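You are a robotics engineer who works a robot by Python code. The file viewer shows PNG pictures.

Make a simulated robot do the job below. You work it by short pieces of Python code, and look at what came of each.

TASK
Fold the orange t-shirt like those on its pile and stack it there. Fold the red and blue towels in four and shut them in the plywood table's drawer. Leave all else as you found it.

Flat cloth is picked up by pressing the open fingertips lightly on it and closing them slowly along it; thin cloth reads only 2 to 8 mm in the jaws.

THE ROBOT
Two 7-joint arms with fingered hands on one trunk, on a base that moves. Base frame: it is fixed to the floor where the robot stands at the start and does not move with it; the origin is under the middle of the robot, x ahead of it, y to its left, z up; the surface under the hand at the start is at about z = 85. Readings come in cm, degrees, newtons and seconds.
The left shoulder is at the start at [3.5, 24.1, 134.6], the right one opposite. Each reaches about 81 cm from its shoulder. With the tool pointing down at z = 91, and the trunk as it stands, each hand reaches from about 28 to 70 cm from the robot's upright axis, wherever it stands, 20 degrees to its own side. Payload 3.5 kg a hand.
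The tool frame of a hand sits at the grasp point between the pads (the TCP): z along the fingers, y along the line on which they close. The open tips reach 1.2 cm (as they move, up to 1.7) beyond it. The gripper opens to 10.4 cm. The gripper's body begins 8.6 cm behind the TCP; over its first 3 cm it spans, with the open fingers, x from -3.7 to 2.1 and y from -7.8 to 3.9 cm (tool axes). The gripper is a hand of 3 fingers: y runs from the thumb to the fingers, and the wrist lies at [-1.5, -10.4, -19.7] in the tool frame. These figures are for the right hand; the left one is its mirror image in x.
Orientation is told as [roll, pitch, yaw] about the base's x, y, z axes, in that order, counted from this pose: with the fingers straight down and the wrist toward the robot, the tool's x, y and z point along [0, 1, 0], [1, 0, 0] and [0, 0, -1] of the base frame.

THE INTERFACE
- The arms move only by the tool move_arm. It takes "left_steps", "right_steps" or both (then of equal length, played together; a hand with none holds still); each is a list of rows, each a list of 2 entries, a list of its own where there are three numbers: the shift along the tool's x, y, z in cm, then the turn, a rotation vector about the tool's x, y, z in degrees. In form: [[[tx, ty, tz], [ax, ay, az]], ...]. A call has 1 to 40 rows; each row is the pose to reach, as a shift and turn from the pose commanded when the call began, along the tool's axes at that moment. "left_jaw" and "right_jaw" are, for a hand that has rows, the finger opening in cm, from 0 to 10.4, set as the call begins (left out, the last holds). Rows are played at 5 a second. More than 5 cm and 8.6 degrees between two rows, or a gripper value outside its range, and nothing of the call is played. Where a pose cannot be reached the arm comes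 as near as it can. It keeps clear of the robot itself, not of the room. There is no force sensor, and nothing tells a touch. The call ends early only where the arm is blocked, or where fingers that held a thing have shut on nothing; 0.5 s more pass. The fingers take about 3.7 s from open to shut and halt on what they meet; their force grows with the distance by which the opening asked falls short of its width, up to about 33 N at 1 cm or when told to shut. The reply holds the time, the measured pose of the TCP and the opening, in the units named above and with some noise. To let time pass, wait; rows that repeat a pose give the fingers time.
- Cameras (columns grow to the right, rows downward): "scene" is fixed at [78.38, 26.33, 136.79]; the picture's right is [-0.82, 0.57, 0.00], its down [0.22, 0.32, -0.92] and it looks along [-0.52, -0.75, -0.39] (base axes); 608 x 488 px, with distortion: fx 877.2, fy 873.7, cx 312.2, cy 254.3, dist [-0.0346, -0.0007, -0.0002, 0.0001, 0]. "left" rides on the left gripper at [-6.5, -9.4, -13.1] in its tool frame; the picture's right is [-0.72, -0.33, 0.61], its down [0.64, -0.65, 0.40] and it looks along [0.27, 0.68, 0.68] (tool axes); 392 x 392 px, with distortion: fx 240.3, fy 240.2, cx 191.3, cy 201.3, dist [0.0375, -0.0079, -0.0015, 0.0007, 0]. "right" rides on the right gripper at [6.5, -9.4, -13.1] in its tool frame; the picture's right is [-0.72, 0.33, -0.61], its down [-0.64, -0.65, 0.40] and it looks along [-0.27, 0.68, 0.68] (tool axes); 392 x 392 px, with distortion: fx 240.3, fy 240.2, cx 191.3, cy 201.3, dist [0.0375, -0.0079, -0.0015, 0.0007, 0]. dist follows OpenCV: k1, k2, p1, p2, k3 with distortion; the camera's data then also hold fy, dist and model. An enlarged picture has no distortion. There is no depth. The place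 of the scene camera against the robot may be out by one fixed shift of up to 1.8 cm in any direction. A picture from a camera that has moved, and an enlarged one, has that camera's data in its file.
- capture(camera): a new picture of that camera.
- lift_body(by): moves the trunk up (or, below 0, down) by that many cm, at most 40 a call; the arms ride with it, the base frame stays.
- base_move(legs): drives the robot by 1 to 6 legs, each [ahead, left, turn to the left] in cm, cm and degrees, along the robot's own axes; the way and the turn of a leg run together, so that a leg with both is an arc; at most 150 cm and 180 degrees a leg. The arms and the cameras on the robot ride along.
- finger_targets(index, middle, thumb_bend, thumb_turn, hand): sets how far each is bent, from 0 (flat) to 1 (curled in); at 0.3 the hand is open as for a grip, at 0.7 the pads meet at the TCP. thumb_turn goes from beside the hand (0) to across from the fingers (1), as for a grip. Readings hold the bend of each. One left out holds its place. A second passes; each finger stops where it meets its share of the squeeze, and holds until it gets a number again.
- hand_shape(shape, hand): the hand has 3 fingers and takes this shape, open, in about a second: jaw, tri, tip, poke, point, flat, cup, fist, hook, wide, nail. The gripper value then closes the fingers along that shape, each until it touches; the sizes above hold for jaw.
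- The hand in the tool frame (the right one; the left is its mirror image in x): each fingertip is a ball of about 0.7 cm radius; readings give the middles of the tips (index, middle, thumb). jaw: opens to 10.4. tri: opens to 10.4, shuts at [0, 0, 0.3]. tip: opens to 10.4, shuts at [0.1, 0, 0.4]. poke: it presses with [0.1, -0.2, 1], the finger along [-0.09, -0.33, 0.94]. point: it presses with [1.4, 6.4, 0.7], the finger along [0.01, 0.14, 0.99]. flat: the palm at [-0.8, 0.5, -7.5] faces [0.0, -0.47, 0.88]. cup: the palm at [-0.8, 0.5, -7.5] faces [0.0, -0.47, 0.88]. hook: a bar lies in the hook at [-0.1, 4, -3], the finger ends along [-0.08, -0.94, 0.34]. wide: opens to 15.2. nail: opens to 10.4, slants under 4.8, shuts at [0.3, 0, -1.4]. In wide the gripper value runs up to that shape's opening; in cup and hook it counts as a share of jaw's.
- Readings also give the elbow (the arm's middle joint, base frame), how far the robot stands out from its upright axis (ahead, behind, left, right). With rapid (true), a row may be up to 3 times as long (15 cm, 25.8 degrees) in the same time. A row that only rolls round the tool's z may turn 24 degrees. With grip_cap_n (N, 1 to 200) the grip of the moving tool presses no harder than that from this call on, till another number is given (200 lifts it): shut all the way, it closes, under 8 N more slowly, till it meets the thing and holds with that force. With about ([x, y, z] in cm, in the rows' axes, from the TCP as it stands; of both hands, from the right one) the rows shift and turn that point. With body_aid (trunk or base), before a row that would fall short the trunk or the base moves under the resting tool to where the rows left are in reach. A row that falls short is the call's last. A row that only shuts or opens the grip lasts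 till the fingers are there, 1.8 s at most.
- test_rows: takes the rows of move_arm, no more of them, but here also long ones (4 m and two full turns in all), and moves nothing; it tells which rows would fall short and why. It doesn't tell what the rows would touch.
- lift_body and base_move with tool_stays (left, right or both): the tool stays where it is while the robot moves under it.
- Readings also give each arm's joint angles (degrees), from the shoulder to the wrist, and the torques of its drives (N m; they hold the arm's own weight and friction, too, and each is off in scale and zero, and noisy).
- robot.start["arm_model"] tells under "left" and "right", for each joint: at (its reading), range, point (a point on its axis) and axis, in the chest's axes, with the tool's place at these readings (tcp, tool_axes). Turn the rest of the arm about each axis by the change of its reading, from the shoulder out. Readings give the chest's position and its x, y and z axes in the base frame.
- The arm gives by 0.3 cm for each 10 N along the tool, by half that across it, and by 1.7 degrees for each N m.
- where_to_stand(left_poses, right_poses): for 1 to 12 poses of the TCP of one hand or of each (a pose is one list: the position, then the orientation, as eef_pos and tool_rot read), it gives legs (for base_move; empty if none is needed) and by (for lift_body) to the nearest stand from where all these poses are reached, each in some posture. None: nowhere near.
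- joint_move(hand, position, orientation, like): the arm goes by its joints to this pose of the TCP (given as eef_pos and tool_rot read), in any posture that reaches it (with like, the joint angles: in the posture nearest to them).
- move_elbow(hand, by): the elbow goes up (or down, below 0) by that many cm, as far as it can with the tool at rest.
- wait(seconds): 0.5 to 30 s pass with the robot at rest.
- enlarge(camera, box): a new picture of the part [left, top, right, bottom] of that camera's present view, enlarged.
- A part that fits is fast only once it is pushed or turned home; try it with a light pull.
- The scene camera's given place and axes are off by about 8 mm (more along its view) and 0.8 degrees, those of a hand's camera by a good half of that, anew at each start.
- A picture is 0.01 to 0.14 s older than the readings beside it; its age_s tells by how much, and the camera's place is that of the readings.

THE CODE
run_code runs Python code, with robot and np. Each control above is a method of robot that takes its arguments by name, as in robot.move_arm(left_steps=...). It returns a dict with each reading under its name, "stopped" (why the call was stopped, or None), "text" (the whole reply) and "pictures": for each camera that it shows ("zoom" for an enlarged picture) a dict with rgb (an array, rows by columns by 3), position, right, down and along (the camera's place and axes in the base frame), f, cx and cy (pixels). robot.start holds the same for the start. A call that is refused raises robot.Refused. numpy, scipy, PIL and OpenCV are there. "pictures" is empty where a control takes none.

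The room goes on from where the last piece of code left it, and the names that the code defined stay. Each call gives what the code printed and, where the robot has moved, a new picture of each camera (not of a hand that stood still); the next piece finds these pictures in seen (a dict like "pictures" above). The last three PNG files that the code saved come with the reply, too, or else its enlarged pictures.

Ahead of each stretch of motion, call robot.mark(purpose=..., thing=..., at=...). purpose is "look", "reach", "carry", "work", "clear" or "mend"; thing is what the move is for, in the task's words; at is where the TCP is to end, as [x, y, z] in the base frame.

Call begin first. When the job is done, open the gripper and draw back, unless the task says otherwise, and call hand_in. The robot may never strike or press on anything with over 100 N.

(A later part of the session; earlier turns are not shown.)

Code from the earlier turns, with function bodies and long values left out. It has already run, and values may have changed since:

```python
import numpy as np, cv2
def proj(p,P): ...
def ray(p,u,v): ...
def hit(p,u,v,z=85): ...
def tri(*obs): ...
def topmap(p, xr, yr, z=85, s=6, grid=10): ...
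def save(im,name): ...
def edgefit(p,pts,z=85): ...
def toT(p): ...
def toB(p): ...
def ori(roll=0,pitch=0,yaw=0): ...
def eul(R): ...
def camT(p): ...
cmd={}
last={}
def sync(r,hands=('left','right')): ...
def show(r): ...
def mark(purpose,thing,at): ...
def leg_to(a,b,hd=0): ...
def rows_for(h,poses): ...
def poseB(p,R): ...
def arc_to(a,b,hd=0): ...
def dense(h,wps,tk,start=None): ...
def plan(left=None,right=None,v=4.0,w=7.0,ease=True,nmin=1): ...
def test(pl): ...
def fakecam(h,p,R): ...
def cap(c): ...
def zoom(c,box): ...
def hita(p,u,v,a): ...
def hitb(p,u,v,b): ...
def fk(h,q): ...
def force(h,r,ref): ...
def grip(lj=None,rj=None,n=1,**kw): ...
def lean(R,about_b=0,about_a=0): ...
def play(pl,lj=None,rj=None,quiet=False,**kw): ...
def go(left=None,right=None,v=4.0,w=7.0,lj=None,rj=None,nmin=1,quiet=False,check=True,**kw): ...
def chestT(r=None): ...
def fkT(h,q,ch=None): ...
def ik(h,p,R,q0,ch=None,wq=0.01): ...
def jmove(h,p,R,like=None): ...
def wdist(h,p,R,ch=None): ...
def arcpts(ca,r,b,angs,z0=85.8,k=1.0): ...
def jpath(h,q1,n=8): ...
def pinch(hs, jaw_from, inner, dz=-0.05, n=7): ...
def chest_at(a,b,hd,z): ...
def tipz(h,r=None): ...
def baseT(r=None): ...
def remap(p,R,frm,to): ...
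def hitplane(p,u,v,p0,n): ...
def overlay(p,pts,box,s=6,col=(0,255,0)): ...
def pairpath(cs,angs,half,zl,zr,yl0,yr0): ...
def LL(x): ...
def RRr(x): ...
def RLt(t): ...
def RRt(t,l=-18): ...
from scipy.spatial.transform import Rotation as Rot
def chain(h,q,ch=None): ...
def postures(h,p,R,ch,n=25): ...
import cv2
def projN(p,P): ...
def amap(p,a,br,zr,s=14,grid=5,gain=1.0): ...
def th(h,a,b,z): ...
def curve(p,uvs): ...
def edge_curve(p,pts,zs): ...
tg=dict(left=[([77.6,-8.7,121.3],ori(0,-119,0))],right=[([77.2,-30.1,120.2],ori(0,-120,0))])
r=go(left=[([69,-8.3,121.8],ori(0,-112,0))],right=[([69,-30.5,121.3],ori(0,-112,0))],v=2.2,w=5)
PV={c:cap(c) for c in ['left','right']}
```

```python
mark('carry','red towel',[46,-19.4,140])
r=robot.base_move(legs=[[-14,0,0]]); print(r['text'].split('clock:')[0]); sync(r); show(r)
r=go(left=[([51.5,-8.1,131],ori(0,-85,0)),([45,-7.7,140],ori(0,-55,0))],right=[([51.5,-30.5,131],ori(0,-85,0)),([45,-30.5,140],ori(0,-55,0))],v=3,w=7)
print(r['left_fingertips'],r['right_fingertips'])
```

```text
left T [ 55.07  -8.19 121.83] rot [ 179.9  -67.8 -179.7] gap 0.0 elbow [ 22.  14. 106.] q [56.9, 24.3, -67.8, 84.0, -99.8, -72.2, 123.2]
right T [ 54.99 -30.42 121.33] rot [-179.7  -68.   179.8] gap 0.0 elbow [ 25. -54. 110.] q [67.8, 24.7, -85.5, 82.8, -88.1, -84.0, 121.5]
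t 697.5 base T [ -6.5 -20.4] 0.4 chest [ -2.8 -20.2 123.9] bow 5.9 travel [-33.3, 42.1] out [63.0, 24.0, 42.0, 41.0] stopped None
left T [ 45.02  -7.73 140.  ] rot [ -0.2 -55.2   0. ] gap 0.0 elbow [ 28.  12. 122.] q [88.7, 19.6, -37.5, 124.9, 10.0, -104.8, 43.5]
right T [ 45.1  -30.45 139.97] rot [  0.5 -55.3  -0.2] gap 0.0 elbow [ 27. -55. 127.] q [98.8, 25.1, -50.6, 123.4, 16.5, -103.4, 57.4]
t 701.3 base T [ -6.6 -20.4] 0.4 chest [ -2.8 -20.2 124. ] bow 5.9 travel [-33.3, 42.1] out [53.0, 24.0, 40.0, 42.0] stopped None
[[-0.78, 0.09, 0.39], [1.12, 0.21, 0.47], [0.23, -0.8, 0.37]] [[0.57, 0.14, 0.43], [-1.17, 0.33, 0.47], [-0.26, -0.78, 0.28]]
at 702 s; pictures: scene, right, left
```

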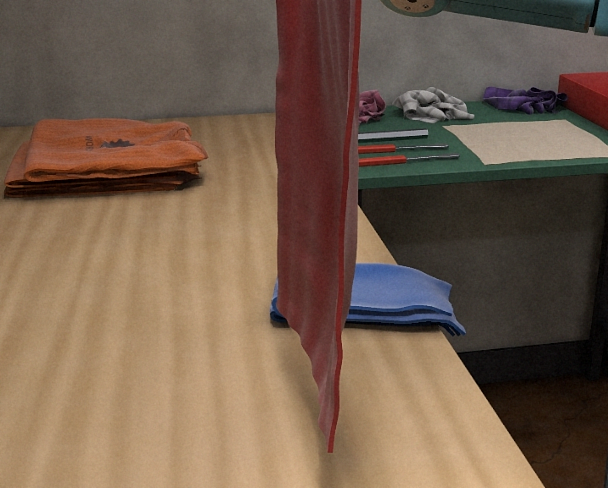

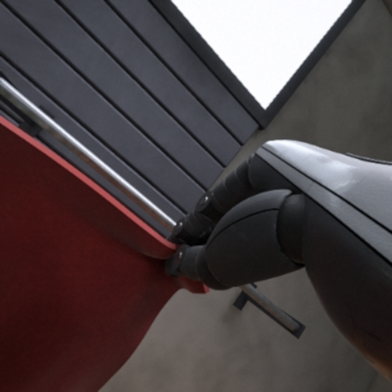

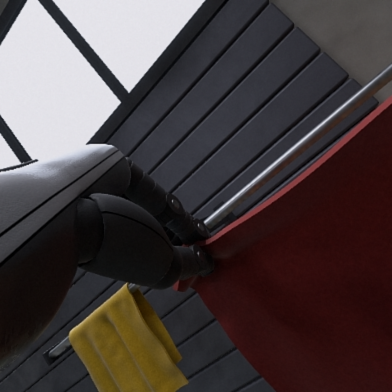

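```python
S=cap('scene')
print(hitb(S,331,452,-3.5).round(1),hitb(S,331,452,-5).round(1),hitb(S,279,313,-31.5).round(1),hita(S,331,452,45).round(1),hita(S,279,313,45).round(1))
for ba in (-28,-24,-20,-16,-12,-8):
    ch=chest_at(ba,-17.5,0,123.9)
    print(ba,[wdist('left',np.array([a,-5.8,z]),ori(0,p,0),ch) for a,z,p in ((23,128,-35),(23,124,-35),(39,122,-30),(64,104,-12),(64,104,-25),(26,87.6,-52))])
print(robot.start['arm_model']['left'])
```

```text
[47.9 -3.5 92.5] [47.6 -5.  91.4] [ 48.1 -31.5  91.6] [ 45.  -17.2  82.3] [ 45.  -53.6  80.2]
-28 [31.3, 29.7, 45.0, 72.9, 69.7, 43.0]
-24 [28.1, 26.3, 41.3, 69.0, 65.8, 40.7]
-20 [25.2, 23.1, 37.6, 65.1, 61.9, 38.6]
-16 [22.6, 20.3, 33.9, 61.1, 58.0, 36.9]
-12 [20.5, 17.8, 30.4, 57.2, 54.1, 35.5]
-8 [18.9, 16.1, 27.0, 53.3, 50.2, 34.5]
{'at': [83.44, 10.3, -79.49, 100.72, 45.48, -97.62, 82.89], 'range': [[-66.0, 170.0], [-23.0, 147.0], [-147.0, 147.0], [2.0, 144.0], [-164.0, 164.0], [-115.0, 115.0], [-172.0, 172.0]], 'point': [[2.0, 17.35, 0.0], [2.0, 24.05, 0.0], [10.84, 25.67, -1.02], [32.04, 26.66, -2.93], [35.0, 17.89, -1.56], [35.19, -0.73, 1.83], [38.68, -0.73, -2.42]], 'axis': [[0.0, -1.0, 0.0], [0.1142, 0.0, 0.9935], [-0.9774, -0.1788, 0.1124], [-0.0799, -0.1795, -0.9805], [-0.0102, 0.9837, -0.1793], [-0.7667, -0.1228, -0.6302], [-0.6349, -0.0006, 0.7726]], 'slides': [False, False, False, False, False, False, False], 'tcp': [46.46, -2.23, -17.43], 'tool_axes': [[0.0004, 1.0, 0.001], [0.9991, -0.0004, 0.0421], [0.0421, 0.001, -0.9991]]}
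at 703 s; pictures: none, as the robot has not moved
```

```python
def simpath(h,wps,ch,q0=None,n=6):
    q=np.array(last[h+'_joint angles'] if q0 is None else q0,float); out=[]
    for (p0,R0_),(p1,R1_) in zip(wps[:-1],wps[1:]):
        for t in np.linspace(0,1,n+1)[1:]:
            p=np.array(p0)*(1-t)+np.array(p1)*t; R=R0_@Rot.from_rotvec(Rot.from_matrix(R0_.T@R1_).as_rotvec()*t).as_matrix()
            q,e=ik(h,p,R,q,ch)
        out.append((np.round(q).astype(int).tolist(),round(float(e),2),wdist(h,p,R,ch),chain(h,q,ch)[3].round().tolist()))
    return out
for ba in (-15,-18):
  ch=chest_at(ba,-17.8,0,123.9)
  for h,b in (('left',-5.6),('right',-28.4)):
    w=[([45+ba+6.6,b,140],ori(0,-55,0)),([22,b,130],ori(0,-40,0)),([32,b,124],ori(0,-35,0)),([48,b,116],ori(0,-30,0)),([63,b,104],ori(0,-28,0)),([49,b,109],ori(0,-32,0)),([38,b,100],ori(0,-42,0)),([26,b,87.6],ori(0,-52,0)),([17,b,92],ori(0,-52,0))]
    print(ba,h)
    for o in simpath(h,w,ch): print('  ',o)
```

```text
-15 left
   ([129, 34, -70, 144, 67, -115, 99], 1.6, 20.9, [12.0, 21.0, 139.0])
   ([116, 41, -84, 138, 42, -99, 92], 0.0, 26.1, [14.0, 24.0, 132.0])
   ([104, 35, -93, 105, 32, -72, 82], 0.0, 40.1, [17.0, 21.0, 127.0])
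   ([91, 12, -97, 48, 31, -38, 71], 0.02, 55.4, [21.0, 10.0, 121.0])
   ([95, 34, -95, 103, 18, -69, 88], 0.0, 40.6, [17.0, 21.0, 123.0])
   ([79, 38, -106, 124, -16, -88, 103], 0.0, 32.6, [15.0, 23.0, 115.0])
   ([56, 31, -123, 114, -51, -107, 115], 0.0, 36.4, [10.0, 20.0, 105.0])
   ([44, 34, -122, 130, -68, -115, 98], 0.01, 30.0, [6.0, 21.0, 102.0])
-15 right
   ([131, 31, -72, 144, 66, -115, 103], 1.08, 21.8, [13.0, -55.0, 140.0])
   ([118, 37, -86, 137, 43, -99, 95], 0.0, 26.8, [14.0, -58.0, 134.0])
   ([106, 32, -95, 103, 32, -72, 84], 0.0, 40.5, [17.0, -55.0, 128.0])
   ([92, 9, -99, 46, 32, -38, 73], 0.02, 55.7, [21.0, -44.0, 121.0])
   ([97, 31, -98, 102, 19, -70, 90], 0.0, 41.0, [18.0, -55.0, 124.0])
   ([82, 34, -109, 122, -13, -90, 106], 0.0, 33.1, [16.0, -57.0, 116.0])
   ([59, 26, -127, 113, -47, -110, 117], 0.0, 36.8, [12.0, -53.0, 105.0])
   ([43, 31, -120, 128, -68, -115, 96], 0.01, 30.5, [6.0, -55.0, 101.0])
-18 left
   ([120, 35, -67, 144, 55, -115, 92], 0.58, 22.6, [11.0, 22.0, 135.0])
   ([108, 40, -79, 133, 38, -97, 84], 0.0, 28.6, [12.0, 24.0, 130.0])
   ([98, 32, -86, 97, 30, -69, 74], 0.0, 43.0, [15.0, 20.0, 125.0])
   ([88, 0, -86, 21, 39, -27, 51], 0.15, 58.3, [18.0, 3.0, 120.0])
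   ([87, 31, -85, 95, 17, -66, 78], 0.0, 43.5, [15.0, 19.0, 120.0])
   ([70, 38, -94, 118, -17, -80, 96], 0.0, 35.1, [11.0, 23.0, 113.0])
   ([49, 34, -110, 111, -54, -95, 111], 0.0, 37.6, [5.0, 21.0, 104.0])
   ([44, 36, -115, 128, -65, -108, 99], 0.0, 30.5, [3.0, 22.0, 103.0])
-18 right
   ([122, 33, -70, 144, 54, -115, 95], 0.08, 23.4, [11.0, -56.0, 136.0])
   ([111, 37, -82, 131, 38, -97, 87], 0.0, 29.2, [12.0, -58.0, 131.0])
   ([101, 29, -89, 95, 31, -69, 77], 0.0, 43.4, [15.0, -54.0, 126.0])
   ([88, -4, -88, 17, 40, -27, 51], 0.29, 58.6, [17.0, -37.0, 120.0])
   ([89, 29, -87, 94, 17, -67, 81], 0.0, 43.9, [15.0, -54.0, 121.0])
   ([73, 35, -97, 116, -16, -83, 98], 0.0, 35.6, [12.0, -57.0, 113.0])
   ([52, 30, -113, 110, -51, -99, 112], 0.0, 38.0, [7.0, -55.0, 104.0])
   ([48, 31, -119, 127, -62, -113, 100], 0.0, 31.1, [5.0, -55.0, 103.0])
at 703 s; pictures: none, as the robot has not moved
```

```python
mark('carry','red towel',[21.7,-16.8,126])
r=robot.base_move(legs=[arc_to(-29.8,-18.0,0)]); print(r['text'].split('clock:')[0]); sync(r); show(r)
r=go(left=[([21.5,-5.4,125.5],ori(0,-38,0))],right=[([21.5,-28.4,125.5],ori(0,-38,0))],v=3,w=6)
print(r['left_fingertips'],r['right_fingertips'])
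```

```text
left T [ 21.82  -5.78 139.96] rot [ -0.2 -55.2  -0.6] gap 0.0 elbow [  5.  15. 122.] q [88.7, 19.6, -37.5, 124.9, 10.0, -104.8, 43.5]
right T [ 21.68 -28.55 139.95] rot [  0.5 -55.3  -0.8] gap 0.0 elbow [  4. -53. 127.] q [98.8, 25.1, -50.6, 123.4, 16.6, -103.3, 57.4]
t 705.4 base T [-29.9 -17.7] -0.4 chest [-26.2 -17.7 124. ] bow 5.9 travel [-33.4, 42.0] out [53.0, 24.0, 40.0, 42.0] stopped None
left T [ 21.44  -5.43 125.54] rot [ -0.1 -38.2   0. ] gap 0.0 elbow [  3.  16. 115.] q [72.7, 21.8, -39.6, 131.3, 11.6, -110.6, 47.5]
right T [ 21.42 -28.35 125.51] rot [  0.1 -38.1  -0.3] gap 0.0 elbow [  3. -54. 120.] q [84.8, 27.2, -54.2, 129.2, 19.8, -107.6, 62.9]
t 708.0 base T [-29.9 -17.7] -0.4 chest [-26.3 -17.7 124. ] bow 5.8 travel [-33.4, 42.0] out [53.0, 24.0, 41.0, 43.0] stopped None
[[-0.78, 0.09, 0.39], [1.12, 0.21, 0.47], [0.23, -0.8, 0.37]] [[0.6, 0.15, 0.39], [-1.17, 0.33, 0.47], [-0.26, -0.78, 0.28]]
at 708 s; pictures: scene, right, left
```

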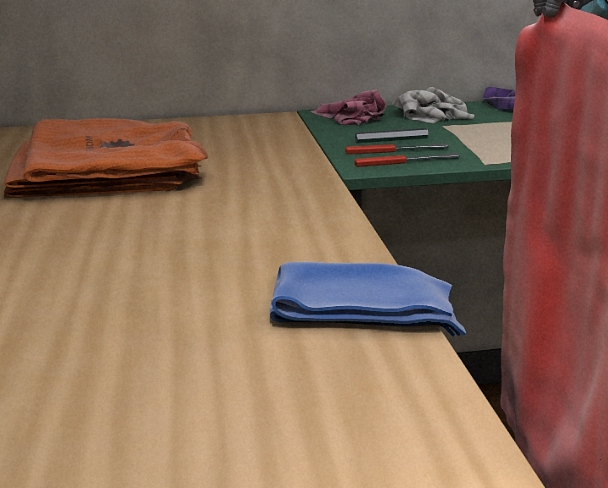

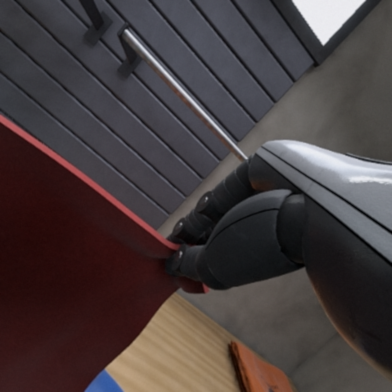

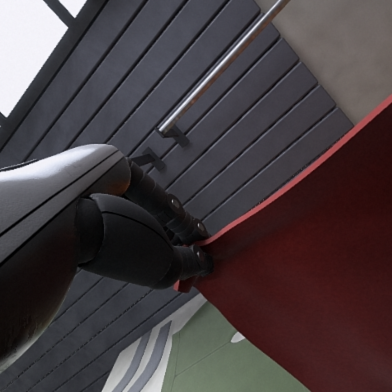

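```python
mark('work','red towel',[60,-16.9,104])
r=robot.base_move(legs=[arc_to(-14,-17.8,0)]); print(r['text'].split('clock:')[0]); sync(r); show(r)
r=go(left=[([48,-5.4,116],ori(0,-28,0)),([59,-5.4,104],ori(0,-20,0))],right=[([48,-28.4,116],ori(0,-28,0)),([59,-28.4,104],ori(0,-20,0))],v=2.6,w=6)
print(r['left_fingertips'],r['right_fingertips'])
```

```text
left T [ 37.19  -5.07 125.48] rot [ -0.1 -38.2   0.5] gap 0.0 elbow [ 19.  16. 115.] q [72.7, 21.7, -39.7, 131.4, 11.5, -110.6, 47.5]
right T [ 37.39 -27.94 125.48] rot [  0.  -38.1   0.2] gap 0.0 elbow [ 19. -53. 120.] q [84.8, 27.2, -54.2, 129.2, 19.8, -107.6, 62.9]
t 710.9 base T [-14.1 -17.9] 0.1 chest [-10.4 -17.7 124. ] bow 5.9 travel [-33.5, 42.0] out [54.0, 24.0, 41.0, 43.0] stopped None
left T [ 58.88  -5.48 104.09] rot [  0.2 -20.3  -0.1] gap 0.0 elbow [ 19.  10. 112.] q [68.5, 10.8, -45.2, 64.9, 13.1, -61.7, 38.5]
right T [ 58.95 -28.3  104.04] rot [  0.2 -20.4  -0.1] gap 0.0 elbow [ 20. -46. 115.] q [75.4, 13.6, -60.5, 63.6, 20.2, -59.4, 49.6]
t 714.6 base T [-14.  -17.9] 0.1 chest [-10.5 -17.7 124. ] bow 5.8 travel [-33.5, 42.0] out [76.0, 24.0, 35.0, 36.0] stopped None
[[-0.66, 0.12, 0.33], [1.12, 0.21, 0.47], [0.34, -0.72, 0.33]] [[0.6, 0.15, 0.39], [-1.17, 0.33, 0.47], [-0.35, -0.58, 0.33]]
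at 715 s; pictures: scene, right, left
```

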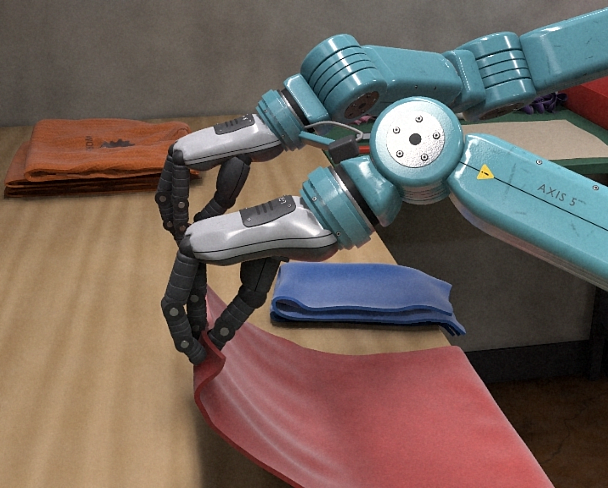

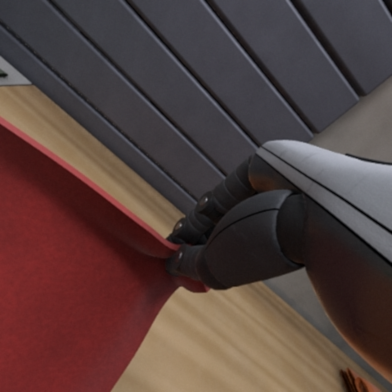

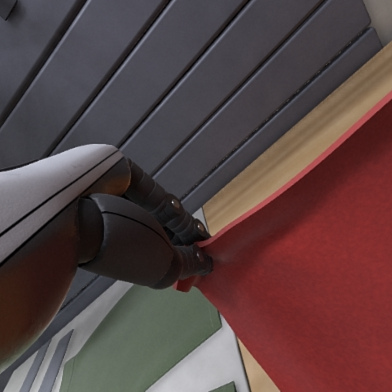

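```python
S=cap('scene')
u,v=projN(S,cmd['left'][0]); print('TCP L proj',u,v); u,v=projN(S,cmd['right'][0]); print('TCP R proj',u,v)
Z=zoom('scene',(170,260,560,488)); save(Z['rgb'],'z.png'); print(Z['rgb'].shape)
save(amap(S,0,(0,1),(0,1)),'tmp.png') if False else None
for bb in (-1.2,):
    P=np.array([hitb(S,u,v,bb) for u,v in [(210,357),(197,378),(197,400),(215,428),(255,460),(300,486)]]); print(P.round(1), np.linalg.norm(np.diff(P,axis=0),axis=1).sum())
print([hit(S,u,v,85.4).round(1) for u,v in [(290,345),(350,356),(410,352),(445,347),(461,346),(552,487)]])
save(topmap(S,(15,65),(-60,5),85.4,s=10,grid=5),'t.png')
```

```text
TCP L proj 189.1752671803938 332.2104411515575
TCP R proj 176.67325236214523 227.468210953947
(486, 608, 3)
[[ 57.7  -1.2 104. ]
 [ 58.7  -1.2 102.3]
 [ 58.9  -1.2 100.4]
 [ 57.6  -1.2  97.7]
 [ 54.6  -1.2  94.2]
 [ 51.   -1.2  91.1]] 16.245411237271483
[array([ 46.4, -34.9,  85.4]), array([ 39.9, -31. ,  85.4]), array([ 32.7, -30.7,  85.4]), array([ 28.3, -31.1,  85.4]), array([ 26.3, -30.9,  85.4]), array([27. , -4. , 85.4])]
at 716 s; pictures: z.png, t.png
```

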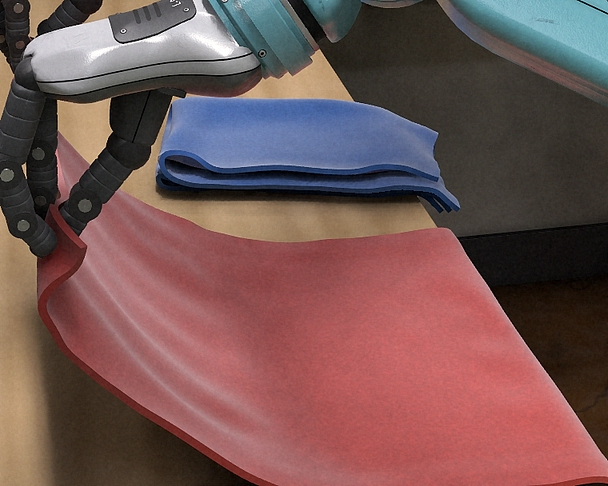

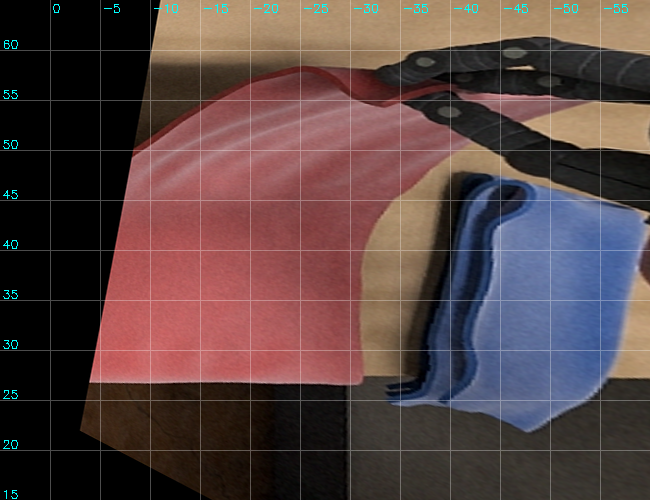

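```python
mark('work','red towel',[63,-16.9,104])
print(wdist('left',np.array([63.2,-5.4,104]),ori(0,-22,0)))
r=go(left=[([63.2,-5.4,104],ori(0,-22,0))],right=[([63.2,-28.4,104],ori(0,-22,0))],v=1.6,w=6)
print(r['left_fingertips'],r['right_fingertips'])
S=cap('scene')
Z=zoom('scene',(380,280,560,420)); save(Z['rgb'],'z.png')
save(topmap(S,(15,65),(-60,5),85.4,s=10,grid=5),'t.png')
```

```text
55.9
left T [ 63.13  -5.51 104.09] rot [ -0.1 -21.9  -0.1] gap 0.0 elbow [ 20.   7. 115.] q [74.8, 4.4, -44.7, 44.9, 13.7, -49.6, 34.9]
right T [ 63.18 -28.37 104.04] rot [  0.1 -22.    0. ] gap 0.0 elbow [ 21. -42. 117.] q [79.7, 5.7, -59.8, 43.0, 21.4, -47.8, 44.0]
t 716.8 base T [-14.  -17.9] 0.1 chest [-10.5 -17.7 124. ] bow 5.8 travel [-33.5, 42.0] out [80.0, 24.0, 32.0, 32.0] stopped None
[[-0.76, -0.02, 0.27], [1.12, 0.21, 0.47], [0.34, -0.72, 0.33]] [[0.6, 0.15, 0.39], [-1.17, 0.33, 0.47], [-0.35, -0.58, 0.33]]
at 718 s; pictures: scene, right, left, z.png, t.png
```

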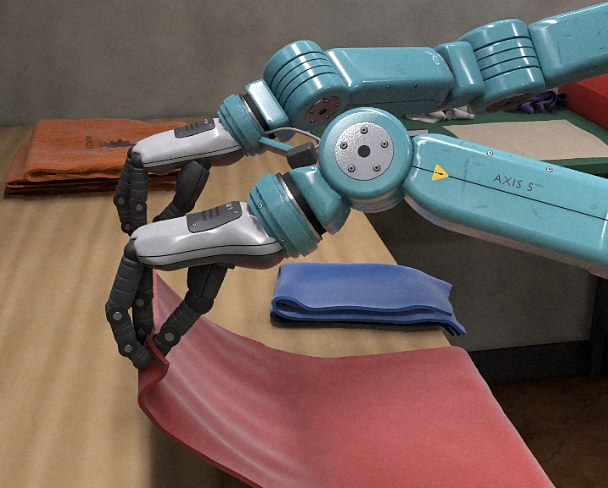

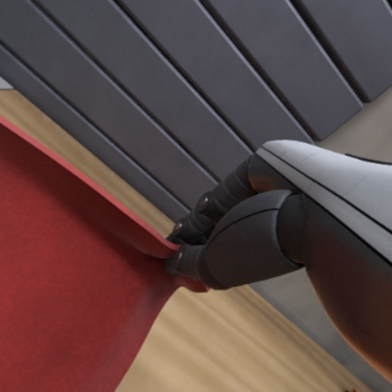

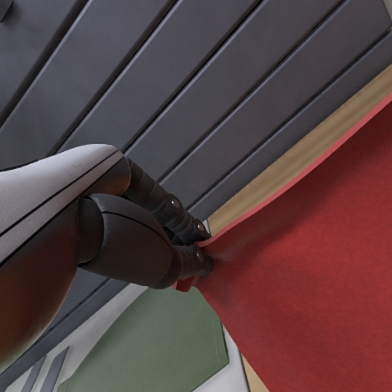

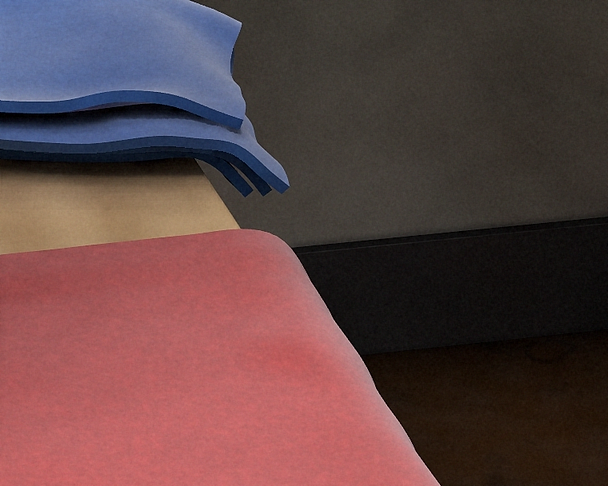

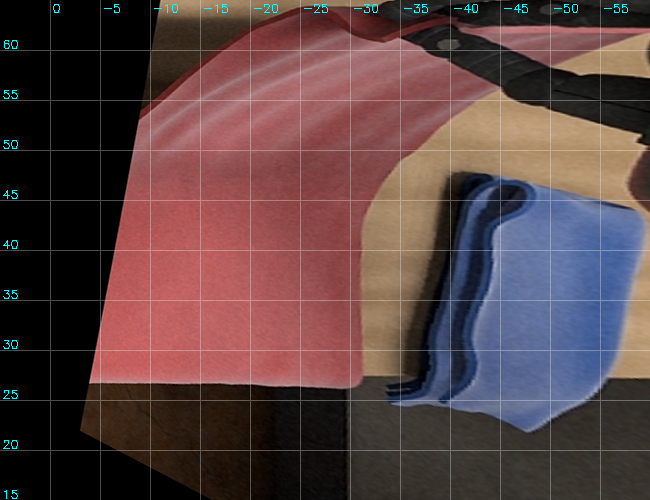

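```python
Z=zoom('scene',(110,250,410,488)); save(Z['rgb'],'z.png')
print(projN(S,cmd['left'][0]),projN(S,cmd['right'][0]))
for bb in (-30.6,-31.2):
    P=np.array([hitb(S,u,v,bb) for u,v in [(155,270),(160,283),(178,303),(205,320),(235,334),(270,347),(310,356),(350,356),(400,351),(445,347)]]); print(P.round(1).tolist(), np.linalg.norm(np.diff(P,axis=0),axis=1).sum())
for bb in (-1.2,-2.5):
    P=np.array([hitb(S,u,v,bb) for u,v in [(153,365),(140,380),(140,400),(160,428),(205,460),(252,486)]]); print(P.round(1).tolist(), np.linalg.norm(np.diff(P,axis=0),axis=1).sum())
```

```text
(array(134.97867602), np.float64(336.8056575959445)) (array(135.0308799), np.float64(230.22566158600608))
[[61.5, -30.6, 98.4], [61.1, -30.6, 96.9], [59.4, -30.6, 94.3], [56.5, -30.6, 92.0], [53.3, -30.6, 89.9], [49.4, -30.6, 87.8], [44.7, -30.6, 86.2], [40.0, -30.6, 85.7], [34.0, -30.6, 85.7], [28.5, -30.6, 85.7]] 37.928389116147194
[[61.5, -31.2, 98.2], [61.1, -31.2, 96.6], [59.3, -31.2, 94.0], [56.5, -31.2, 91.6], [53.2, -31.2, 89.6], [49.3, -31.2, 87.5], [44.6, -31.2, 85.8], [39.9, -31.2, 85.3], [33.8, -31.2, 85.3], [28.2, -31.2, 85.3]] 38.19041072331214
[[61.9, -1.2, 103.8], [63.0, -1.2, 102.6], [63.1, -1.2, 100.8], [61.8, -1.2, 98.2], [58.5, -1.2, 94.8], [54.9, -1.2, 91.7]] 15.752023465768659
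[[61.9, -2.5, 103.0], [63.0, -2.5, 101.8], [63.1, -2.5, 100.0], [61.8, -2.5, 97.3], [58.5, -2.5, 93.8], [54.8, -2.5, 90.7]] 16.10845530205848
at 718 s; pictures: z.png
```

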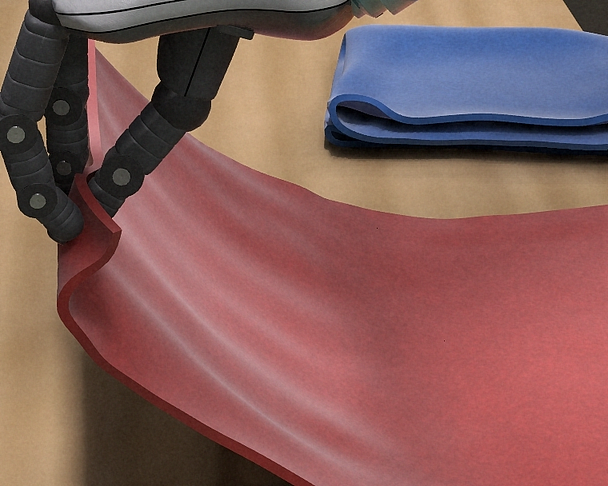

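```python
mark('work','red towel',[29.5,-17.2,91])
W=[([49,108.5],-30),([38,100],-42),([29.5,91.3],-50)]
r=go(left=[([a,-5.6,z],ori(0,p,0)) for (a,z),p in W],right=[([a,-28.7,z],ori(0,p,0)) for (a,z),p in W],v=2.6,w=6)
print(r['left_fingertips'],r['right_fingertips'])
PV={c:cap(c) for c in ['left','right']}
save(np.hstack([cv2.resize(PV[c]['rgb'],None,fx=2,fy=2,interpolation=cv2.INTER_CUBIC) for c in PV]),'h.png')
save(np.vstack([amap(PV[c],25.3,(-36,2),(76,95),s=22,gain=1.8) for c in PV]),'am.png')
```

```text
left T [29.43 -5.67 91.39] rot [ -0.2 -50.1   0.1] gap 0.0 elbow [-4. 21. 98.] q [13.6, 34.8, -64.5, 120.6, -64.9, -68.1, 87.4]
right T [ 29.41 -28.62  91.39] rot [ -0.1 -50.3   0. ] gap 0.0 elbow [  3. -57. 101.] q [32.4, 36.5, -86.3, 119.6, -58.9, -84.0, 94.3]
t 721.8 base T [-14.  -17.9] 0.1 chest [-10.5 -17.7 124.1] bow 5.8 travel [-33.5, 42.0] out [45.0, 24.0, 46.0, 46.0] stopped None
[[-0.76, -0.02, 0.27], [1.12, 0.21, 0.47], [0.31, -0.82, 0.31]] [[0.62, 0.03, 0.39], [-1.17, 0.33, 0.47], [-0.18, -0.63, 0.33]]
at 722 s; pictures: scene, right, left, h.png, am.png
```

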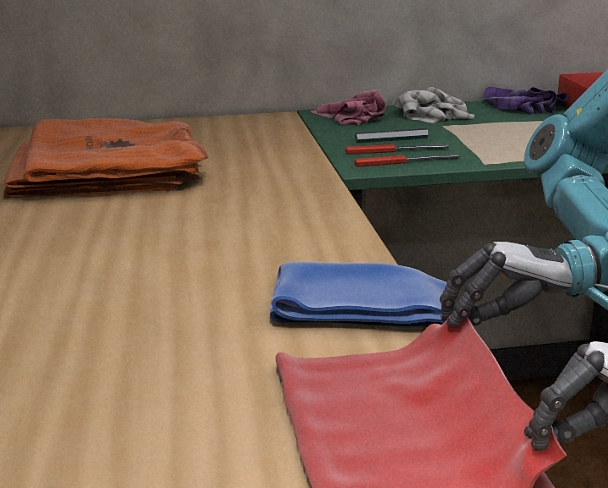

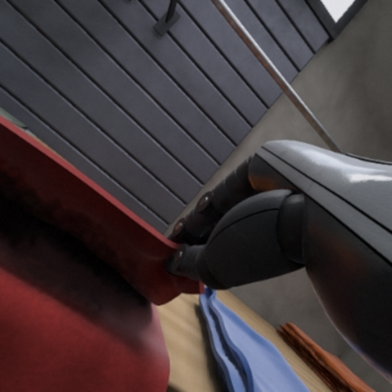

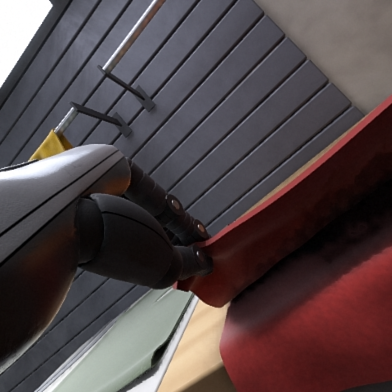

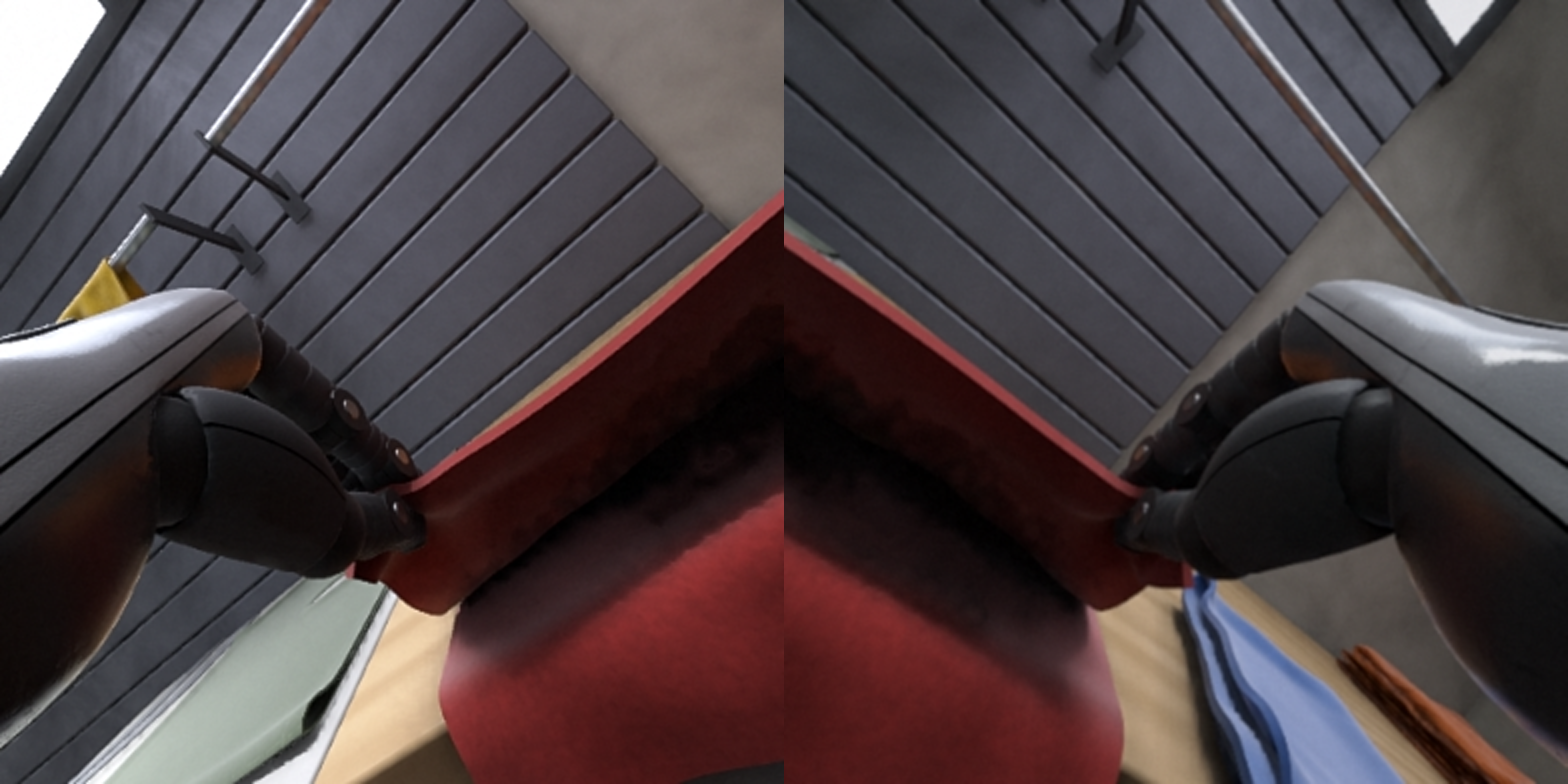

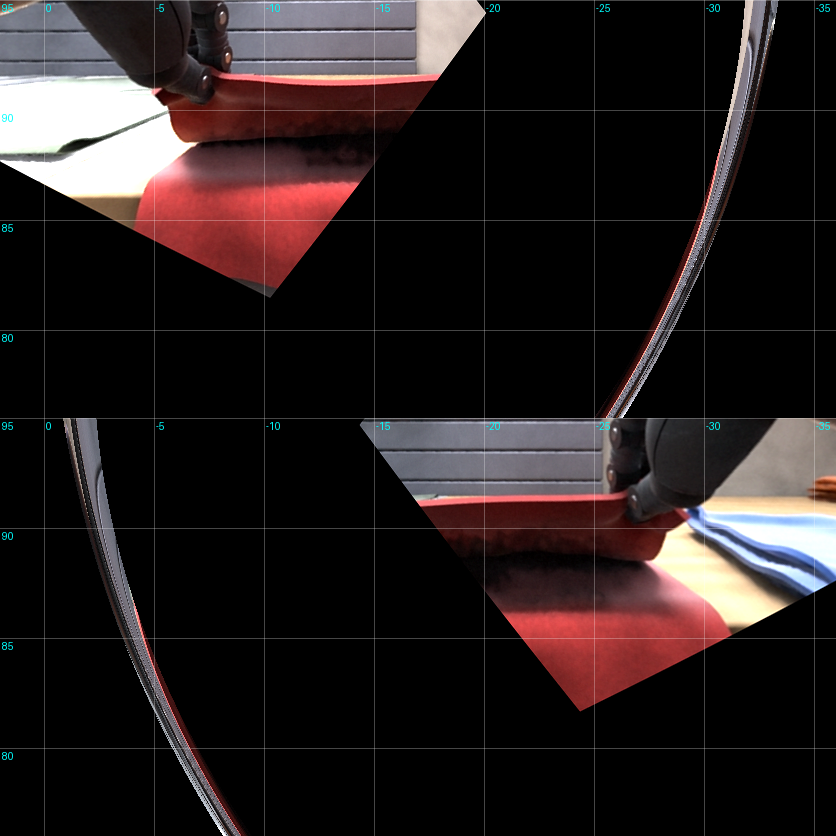

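```python
L,Rr=PV['left'],PV['right']
print('lower left edge',[hit(L,u/2,v/2,85.3).round(1).tolist() for u,v in [(462,605),(452,640),(443,680)]], hita(L,440/2,710/2,26.6).round(1), hita(L,474/2,782/2,25.5).round(1))
print('lower right edge',[hit(Rr,(u-784)/2,v/2,85.3).round(1).tolist() for u,v in [(1088,610),(1100,645),(1112,690)]], hita(Rr,(1123-784)/2,735/2,26.6).round(1))
S=cap('scene')
print('top corners',tri((L,347/2,571/2),(S,566,456)),tri((Rr,(1195-784)/2,572/2),(S,468,318)))
print('top side edge', [hit(L,u/2,v/2,87).round(1).tolist() for u,v in [(440,613)]],[hit(Rr,(u-784)/2,v/2,87).round(1).tolist() for u,v in [(1103,609)]])
save(topmap(S,(15,65),(-60,5),85.8,s=10,grid=5),'t.png')
Z=zoom('scene',(260,290,608,488)); save(Z['rgb'],'z.png')
```

```text
lower left edge [[34.3, -3.1, 85.3], [31.7, -2.9, 85.3], [29.3, -2.9, 85.3]] [26.6 -3.8 85.9] [25.5 -3.9 84.4]
lower right edge [[34.2, -31.4, 85.3], [31.8, -31.7, 85.3], [29.2, -31.8, 85.3]] [ 26.6 -31.4  85.6]
top corners (array([27.16808676, -3.12758806, 90.20593428]), [0.74, 0.74]) (array([ 26.29748308, -29.54578669,  90.35185163]), [0.42, 0.42])
top side edge [[30.0, -4.1, 87.0]] [[30.3, -30.1, 87.0]]
at 722 s; pictures: t.png, z.png
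```

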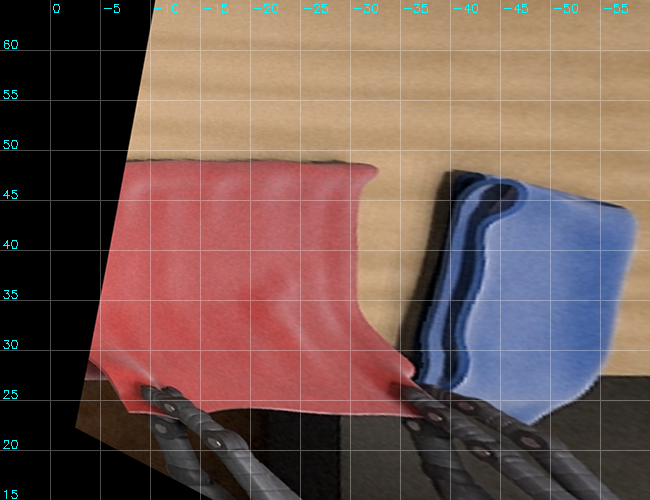

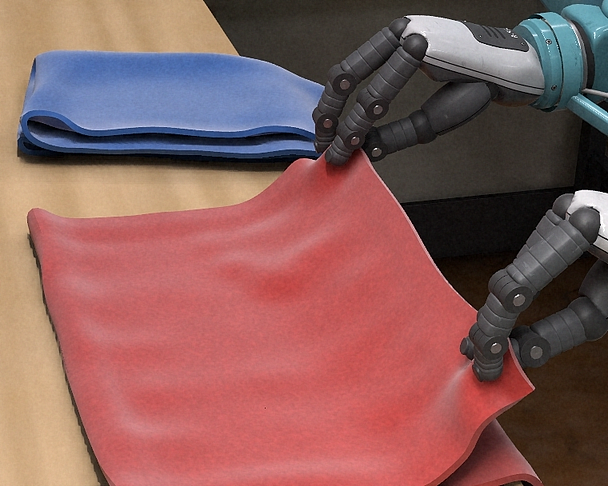

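```python
mark('work','red towel',[25.8,-17.4,87.5])
r=go(left=[([25.7,-5.75,87.4],ori(0,-52,0))],right=[([25.7,-29.0,87.4],ori(0,-52,0))],v=1.6,w=5)
PV={c:cap(c) for c in ['left','right']}
save(np.vstack([amap(PV[c],25.0,(-36,2),(76,95),s=22,gain=1.8) for c in PV]),'am.png')
Z=zoom('scene',(260,290,608,488)); save(Z['rgb'],'z.png')
print(test(plan(left=[([20,-5.75,88.5],ori(0,-52,0)),([17,-5,96],ori(0,-40,0))],right=[([20,-29,88.5],ori(0,-52,0)),([17,-30,96],ori(0,-40,0))])))
```

```text
left T [25.63 -5.85 87.53] rot [ -0.2 -52.1  -0.1] gap 0.0 elbow [-6. 21. 98.] q [7.9, 34.3, -68.1, 114.5, -77.5, -69.4, 97.2]
right T [ 25.62 -28.93  87.46] rot [ -0.  -52.    0.1] gap 0.0 elbow [  1. -57. 100.] q [27.3, 35.9, -91.3, 114.0, -68.5, -86.5, 101.5]
t 723.3 base T [-14.  -17.9] 0.1 chest [-10.5 -17.7 124.1] bow 5.8 travel [-33.5, 42.0] out [42.0, 24.0, 46.0, 45.0] stopped None
left hand would fall short: row 3, 4, 5 (row 3: the arm would meet the robot's body; short by 0.8 cm and 1.0 degrees; the last pose is in reach with the trunk moved by 10.0 cm; with body_aid the robot looks for a place from which the rows are in reach)
right hand would fall short: row 3, 4, 5 (row 3: the arm would meet the robot's body; short by 1.2 cm and 2.0 degrees; the last pose is in reach with the trunk moved by 10.0 cm; with body_aid the robot looks for a place from which the rows are in reach)
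left fingertips at the last pose, as now bent (base frame): [[13.2, -12.2, 95.8], [14.2, -10.6, 95.9], [13.1, -11.0, 95.3]]
right fingertips at the last pose, as now bent (base frame): [[3.5, -33.8, 95.9], [3.1, -35.6, 95.8], [2.7, -34.3, 95.4]]
at 724 s; pictures: scene, right, left, am.png, z.png
```

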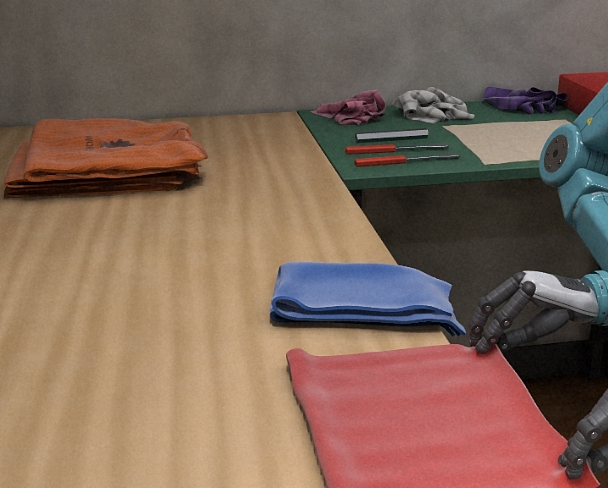

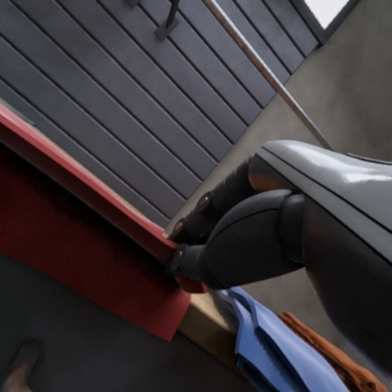

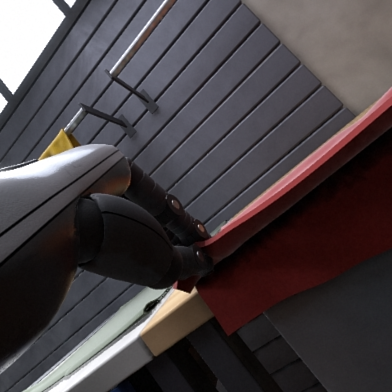

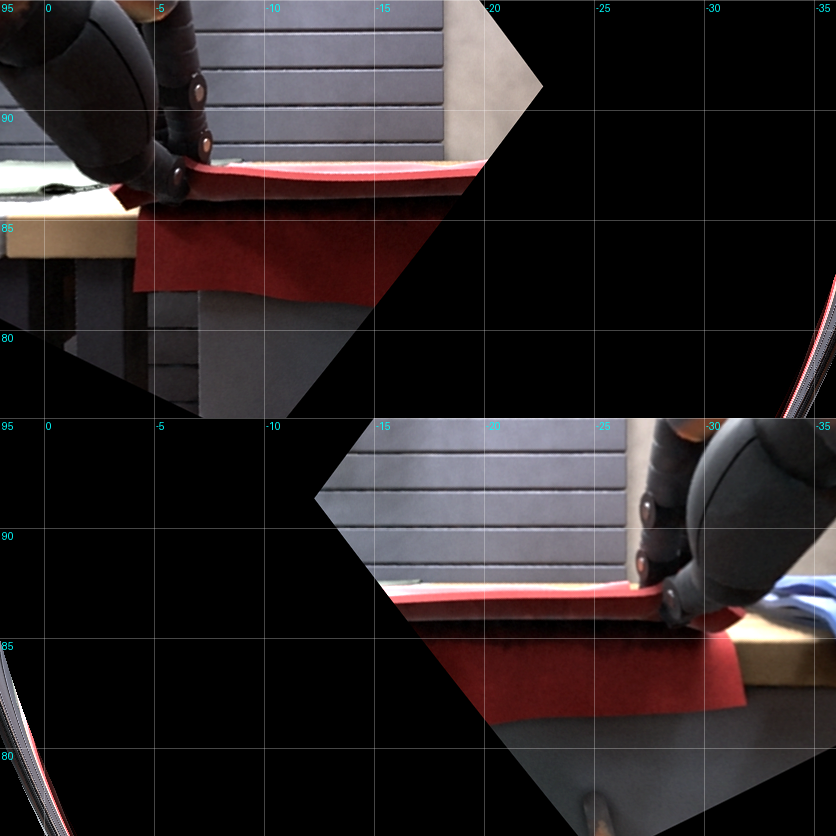

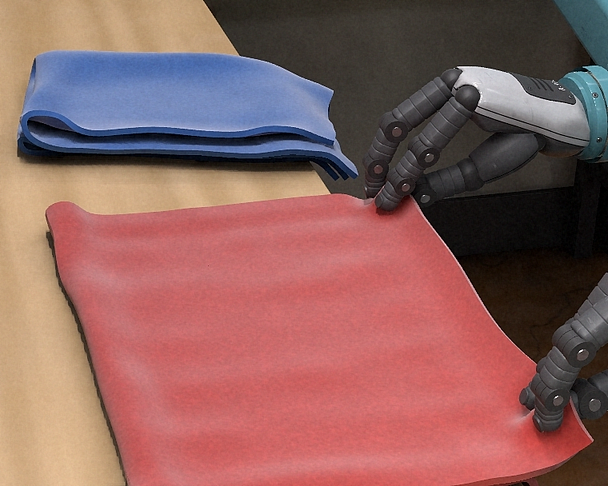

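```python
mark('work','red towel',[25,-17.4,87.3])
r=go(left=[([25.0,-5.85,87.3],ori(0,-52,0))],right=[([25.0,-29.1,87.3],ori(0,-52,0))],v=1.5,quiet=True)
mark('clear','red towel',[23,-17.4,97])
r=grip(3.6,3.6,quiet=True)
W=dict(left=[([22.0,-5.6,88.2],ori(0,-46,0)),([21.5,-6,93],ori(0,-32,-8)),([24,-10,99],ori(0,-18,-28))],right=[([22.0,-29.3,88.2],ori(0,-46,0)),([21.5,-30,93],ori(0,-32,8)),([27,-33,100],ori(0,-20,28))])
print(test(plan(**W,v=2.5,w=6)))
Z=zoom('scene',(260,290,608,488)); save(Z['rgb'],'z.png')
```

```text
left hand would fall short: row 6, 7, 8, 9, 10 (row 6: joint 4 at its end (1 is at the shoulder); short by 1.5 cm and 5.0 degrees; the last pose is in reach with the trunk moved by 5.0 cm; with body_aid the robot looks for a place from which the rows are in reach)
right hand would fall short: row 6, 7, 8, 9, 10 (row 6: joint 4 at its end (1 is at the shoulder); short by 1.9 cm and 5.0 degrees; the last pose is in reach with the trunk moved by 5.0 cm; with body_aid the robot looks for a place from which the rows are in reach)
left fingertips at the last pose, as now bent (base frame): [[18.7, -21.3, 99.5], [20.0, -20.2, 99.4], [16.2, -17.0, 98.0]]
right fingertips at the last pose, as now bent (base frame): [[13.4, -40.3, 100.5], [13.5, -42.0, 100.5], [8.6, -41.2, 98.9]]
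at 727 s; pictures: scene, right, left, z.png
```

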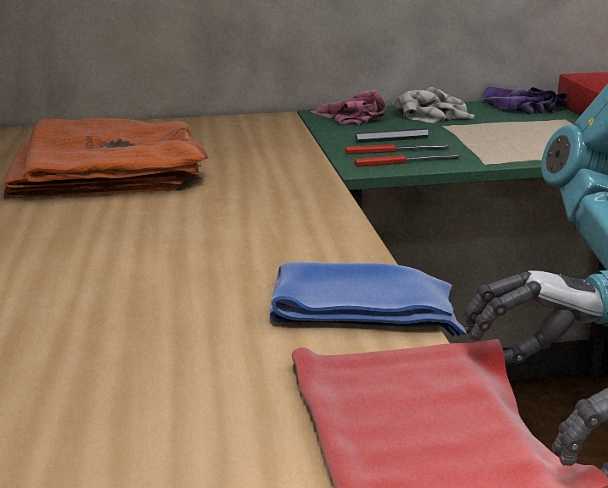

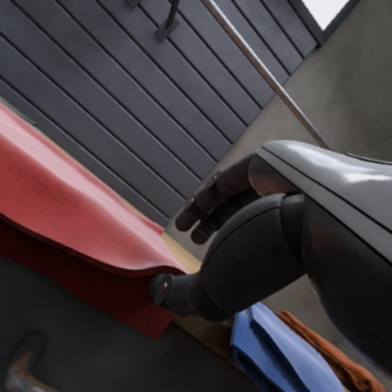

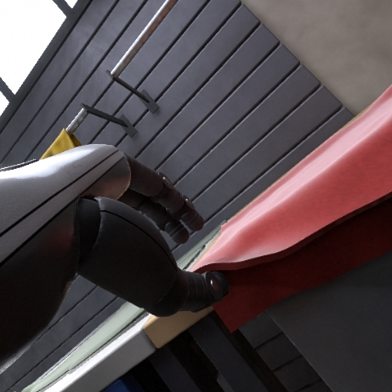

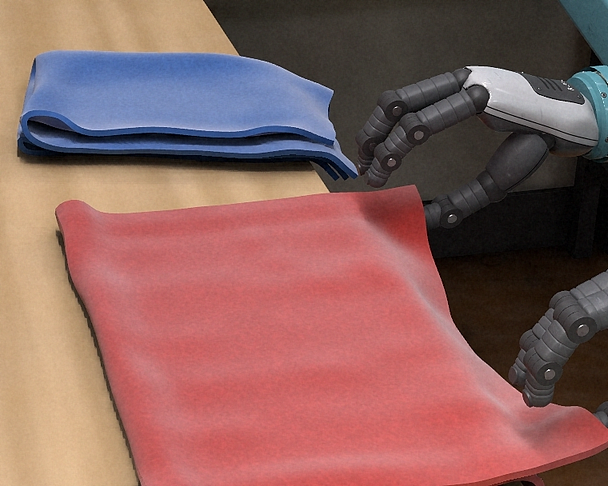

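```python
W=dict(left=[([21.8,-5.7,87.6],ori(0,-52,0)),([22.5,-6,92.5],ori(0,-50,-6)),([28,-12,98],ori(0,-30,-35)),([29,-24,98],ori(0,-8,-70))],
       right=[([21.8,-29.2,87.6],ori(0,-52,0)),([22.5,-29.5,92.5],ori(0,-50,6)),([30,-32,98],ori(0,-30,35)),([39,-38,98],ori(0,-12,70))])
print(test(plan(**W,v=3,w=7)))
ch=chest_at(0,-11.4,0,124)
for h in ('left','right'):
    w=[cmd[h]]+[(np.array(p,float),R) for p,R in W[h]]
    o=simpath(h,w,chestT()); print(h); [print('  ',x) for x in o]
    p,R=w[-1]; p=p+np.array([14,6.5,0])
    if h=='left': w2=[(p,R),([30,-30.4,86.3],ori(0,8,-88)),([30,-18,98.4],ori(0,-15,-88)),([30,-5,89],ori(0,-42,-88))]
    else: w2=[(p,R),([44,-30.4,86.3],ori(0,-6,88)),([44,-18,98.4],ori(0,15,88)),([44,-5,89.4],ori(0,36,88))]
    o=simpath(h,w2,ch,q0=o[-1][0]); [print('  >',x) for x in o]
```

```text
every row is in reach
left fingertips at the last pose, as now bent (base frame): [[15.7, -36.2, 98.0], [17.3, -36.3, 98.0], [16.6, -31.2, 97.4]]
right fingertips at the last pose, as now bent (base frame): [[21.2, -48.4, 98.2], [22.4, -49.5, 98.2], [18.0, -52.3, 97.2]]
left
   ([3, 36, -70, 118, -82, -73, 97], 0.0, 35.0, [-9.0, 22.0, 98.0])
   ([6, 42, -69, 130, -72, -68, 88], 0.0, 29.6, [-7.0, 24.0, 100.0])
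   ([44, 48, -69, 137, 0, -54, 58], 0.01, 26.8, [6.0, 27.0, 107.0])
   ([76, 23, -81, 106, 63, -51, 14], 0.02, 39.5, [19.0, 16.0, 114.0])
  > ([69, -9, -96, 85, 59, -58, 10], 0.01, 46.8, [32.0, 5.0, 110.0])
  > ([71, 30, -85, 127, 60, -45, 10], 0.0, 31.0, [31.0, 25.0, 112.0])
  > ([22, 54, -57, 112, 133, -36, -98], 0.03, 37.1, [13.0, 36.0, 105.0])
right
   ([23, 37, -94, 117, -73, -90, 100], 0.0, 35.2, [-1.0, -58.0, 99.0])
   ([28, 44, -93, 131, -67, -85, 94], 0.0, 29.6, [0.0, -61.0, 102.0])
   ([66, 68, -90, 135, -5, -35, 77], 0.02, 27.8, [4.0, -69.0, 117.0])
   ([119, 42, -147, 87, 5, 32, 82], 0.01, 46.0, [14.0, -61.0, 131.0])
  > ([106, 40, -147, 92, -2, 29, 68], 0.0, 44.4, [30.0, -54.0, 126.0])
  > ([131, 9, -146, 100, -23, 28, 125], 0.0, 41.8, [32.0, -39.0, 139.0])
  > ([106, -23, -139, 58, -46, 53, 154], 0.04, 53.6, [33.0, -22.0, 126.0])
at 727 s; pictures: scene
```

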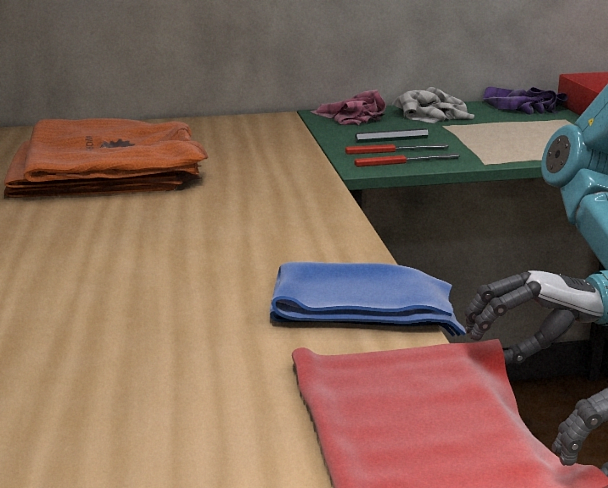

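```python
print(cmd['left'][0], cmd['right'][0], baseT())
W=dict(left=[([21.8,-5.7,87.6],ori(0,-52,0)),([22.3,-6,92.5],ori(0,-50,-6)),([28,-12,98],ori(0,-30,-35)),([29,-24,98],ori(0,-8,-70))],
       right=[([21.8,-29.2,87.6],ori(0,-52,0)),([22.3,-29.5,92.5],ori(0,-50,6)),([30,-32,98],ori(0,-30,35)),([39,-38,98],ori(0,-14,62))])
mark('clear','red towel',[34,-31,98])
r=go(**W,v=3,w=7)
S=cap('scene')
save(topmap(S,(15,65),(-60,5),86,s=10,grid=5),'t.png')
Z=zoom('scene',(260,290,608,488)); save(Z['rgb'],'z.png')
```

```text
[25.   -5.85 87.3 ] [ 25.  -29.1  87.3] (np.float64(-14.022415795326074), np.float64(-17.884975685278132), 0.10000000000000142)
left T [ 28.82 -24.02  98.09] rot [  0.1  -8.  -70. ] gap 3.63 elbow [ 19.  16. 115.] q [76.5, 23.6, -82.1, 106.8, 62.7, -50.9, 14.4]
right T [ 38.91 -37.97  98.05] rot [  0.1 -13.9  62.2] gap 3.81 elbow [  9. -65. 115.] q [65.5, 55.7, -64.6, 93.6, 103.4, -47.3, -39.8]
t 731.2 base T [-14.  -17.9] 0.1 chest [-10.5 -17.7 124. ] bow 5.8 travel [-33.5, 42.0] out [57.0, 24.0, 39.0, 55.0] stopped None
at 731 s; pictures: scene, right, left, t.png, z.png
```

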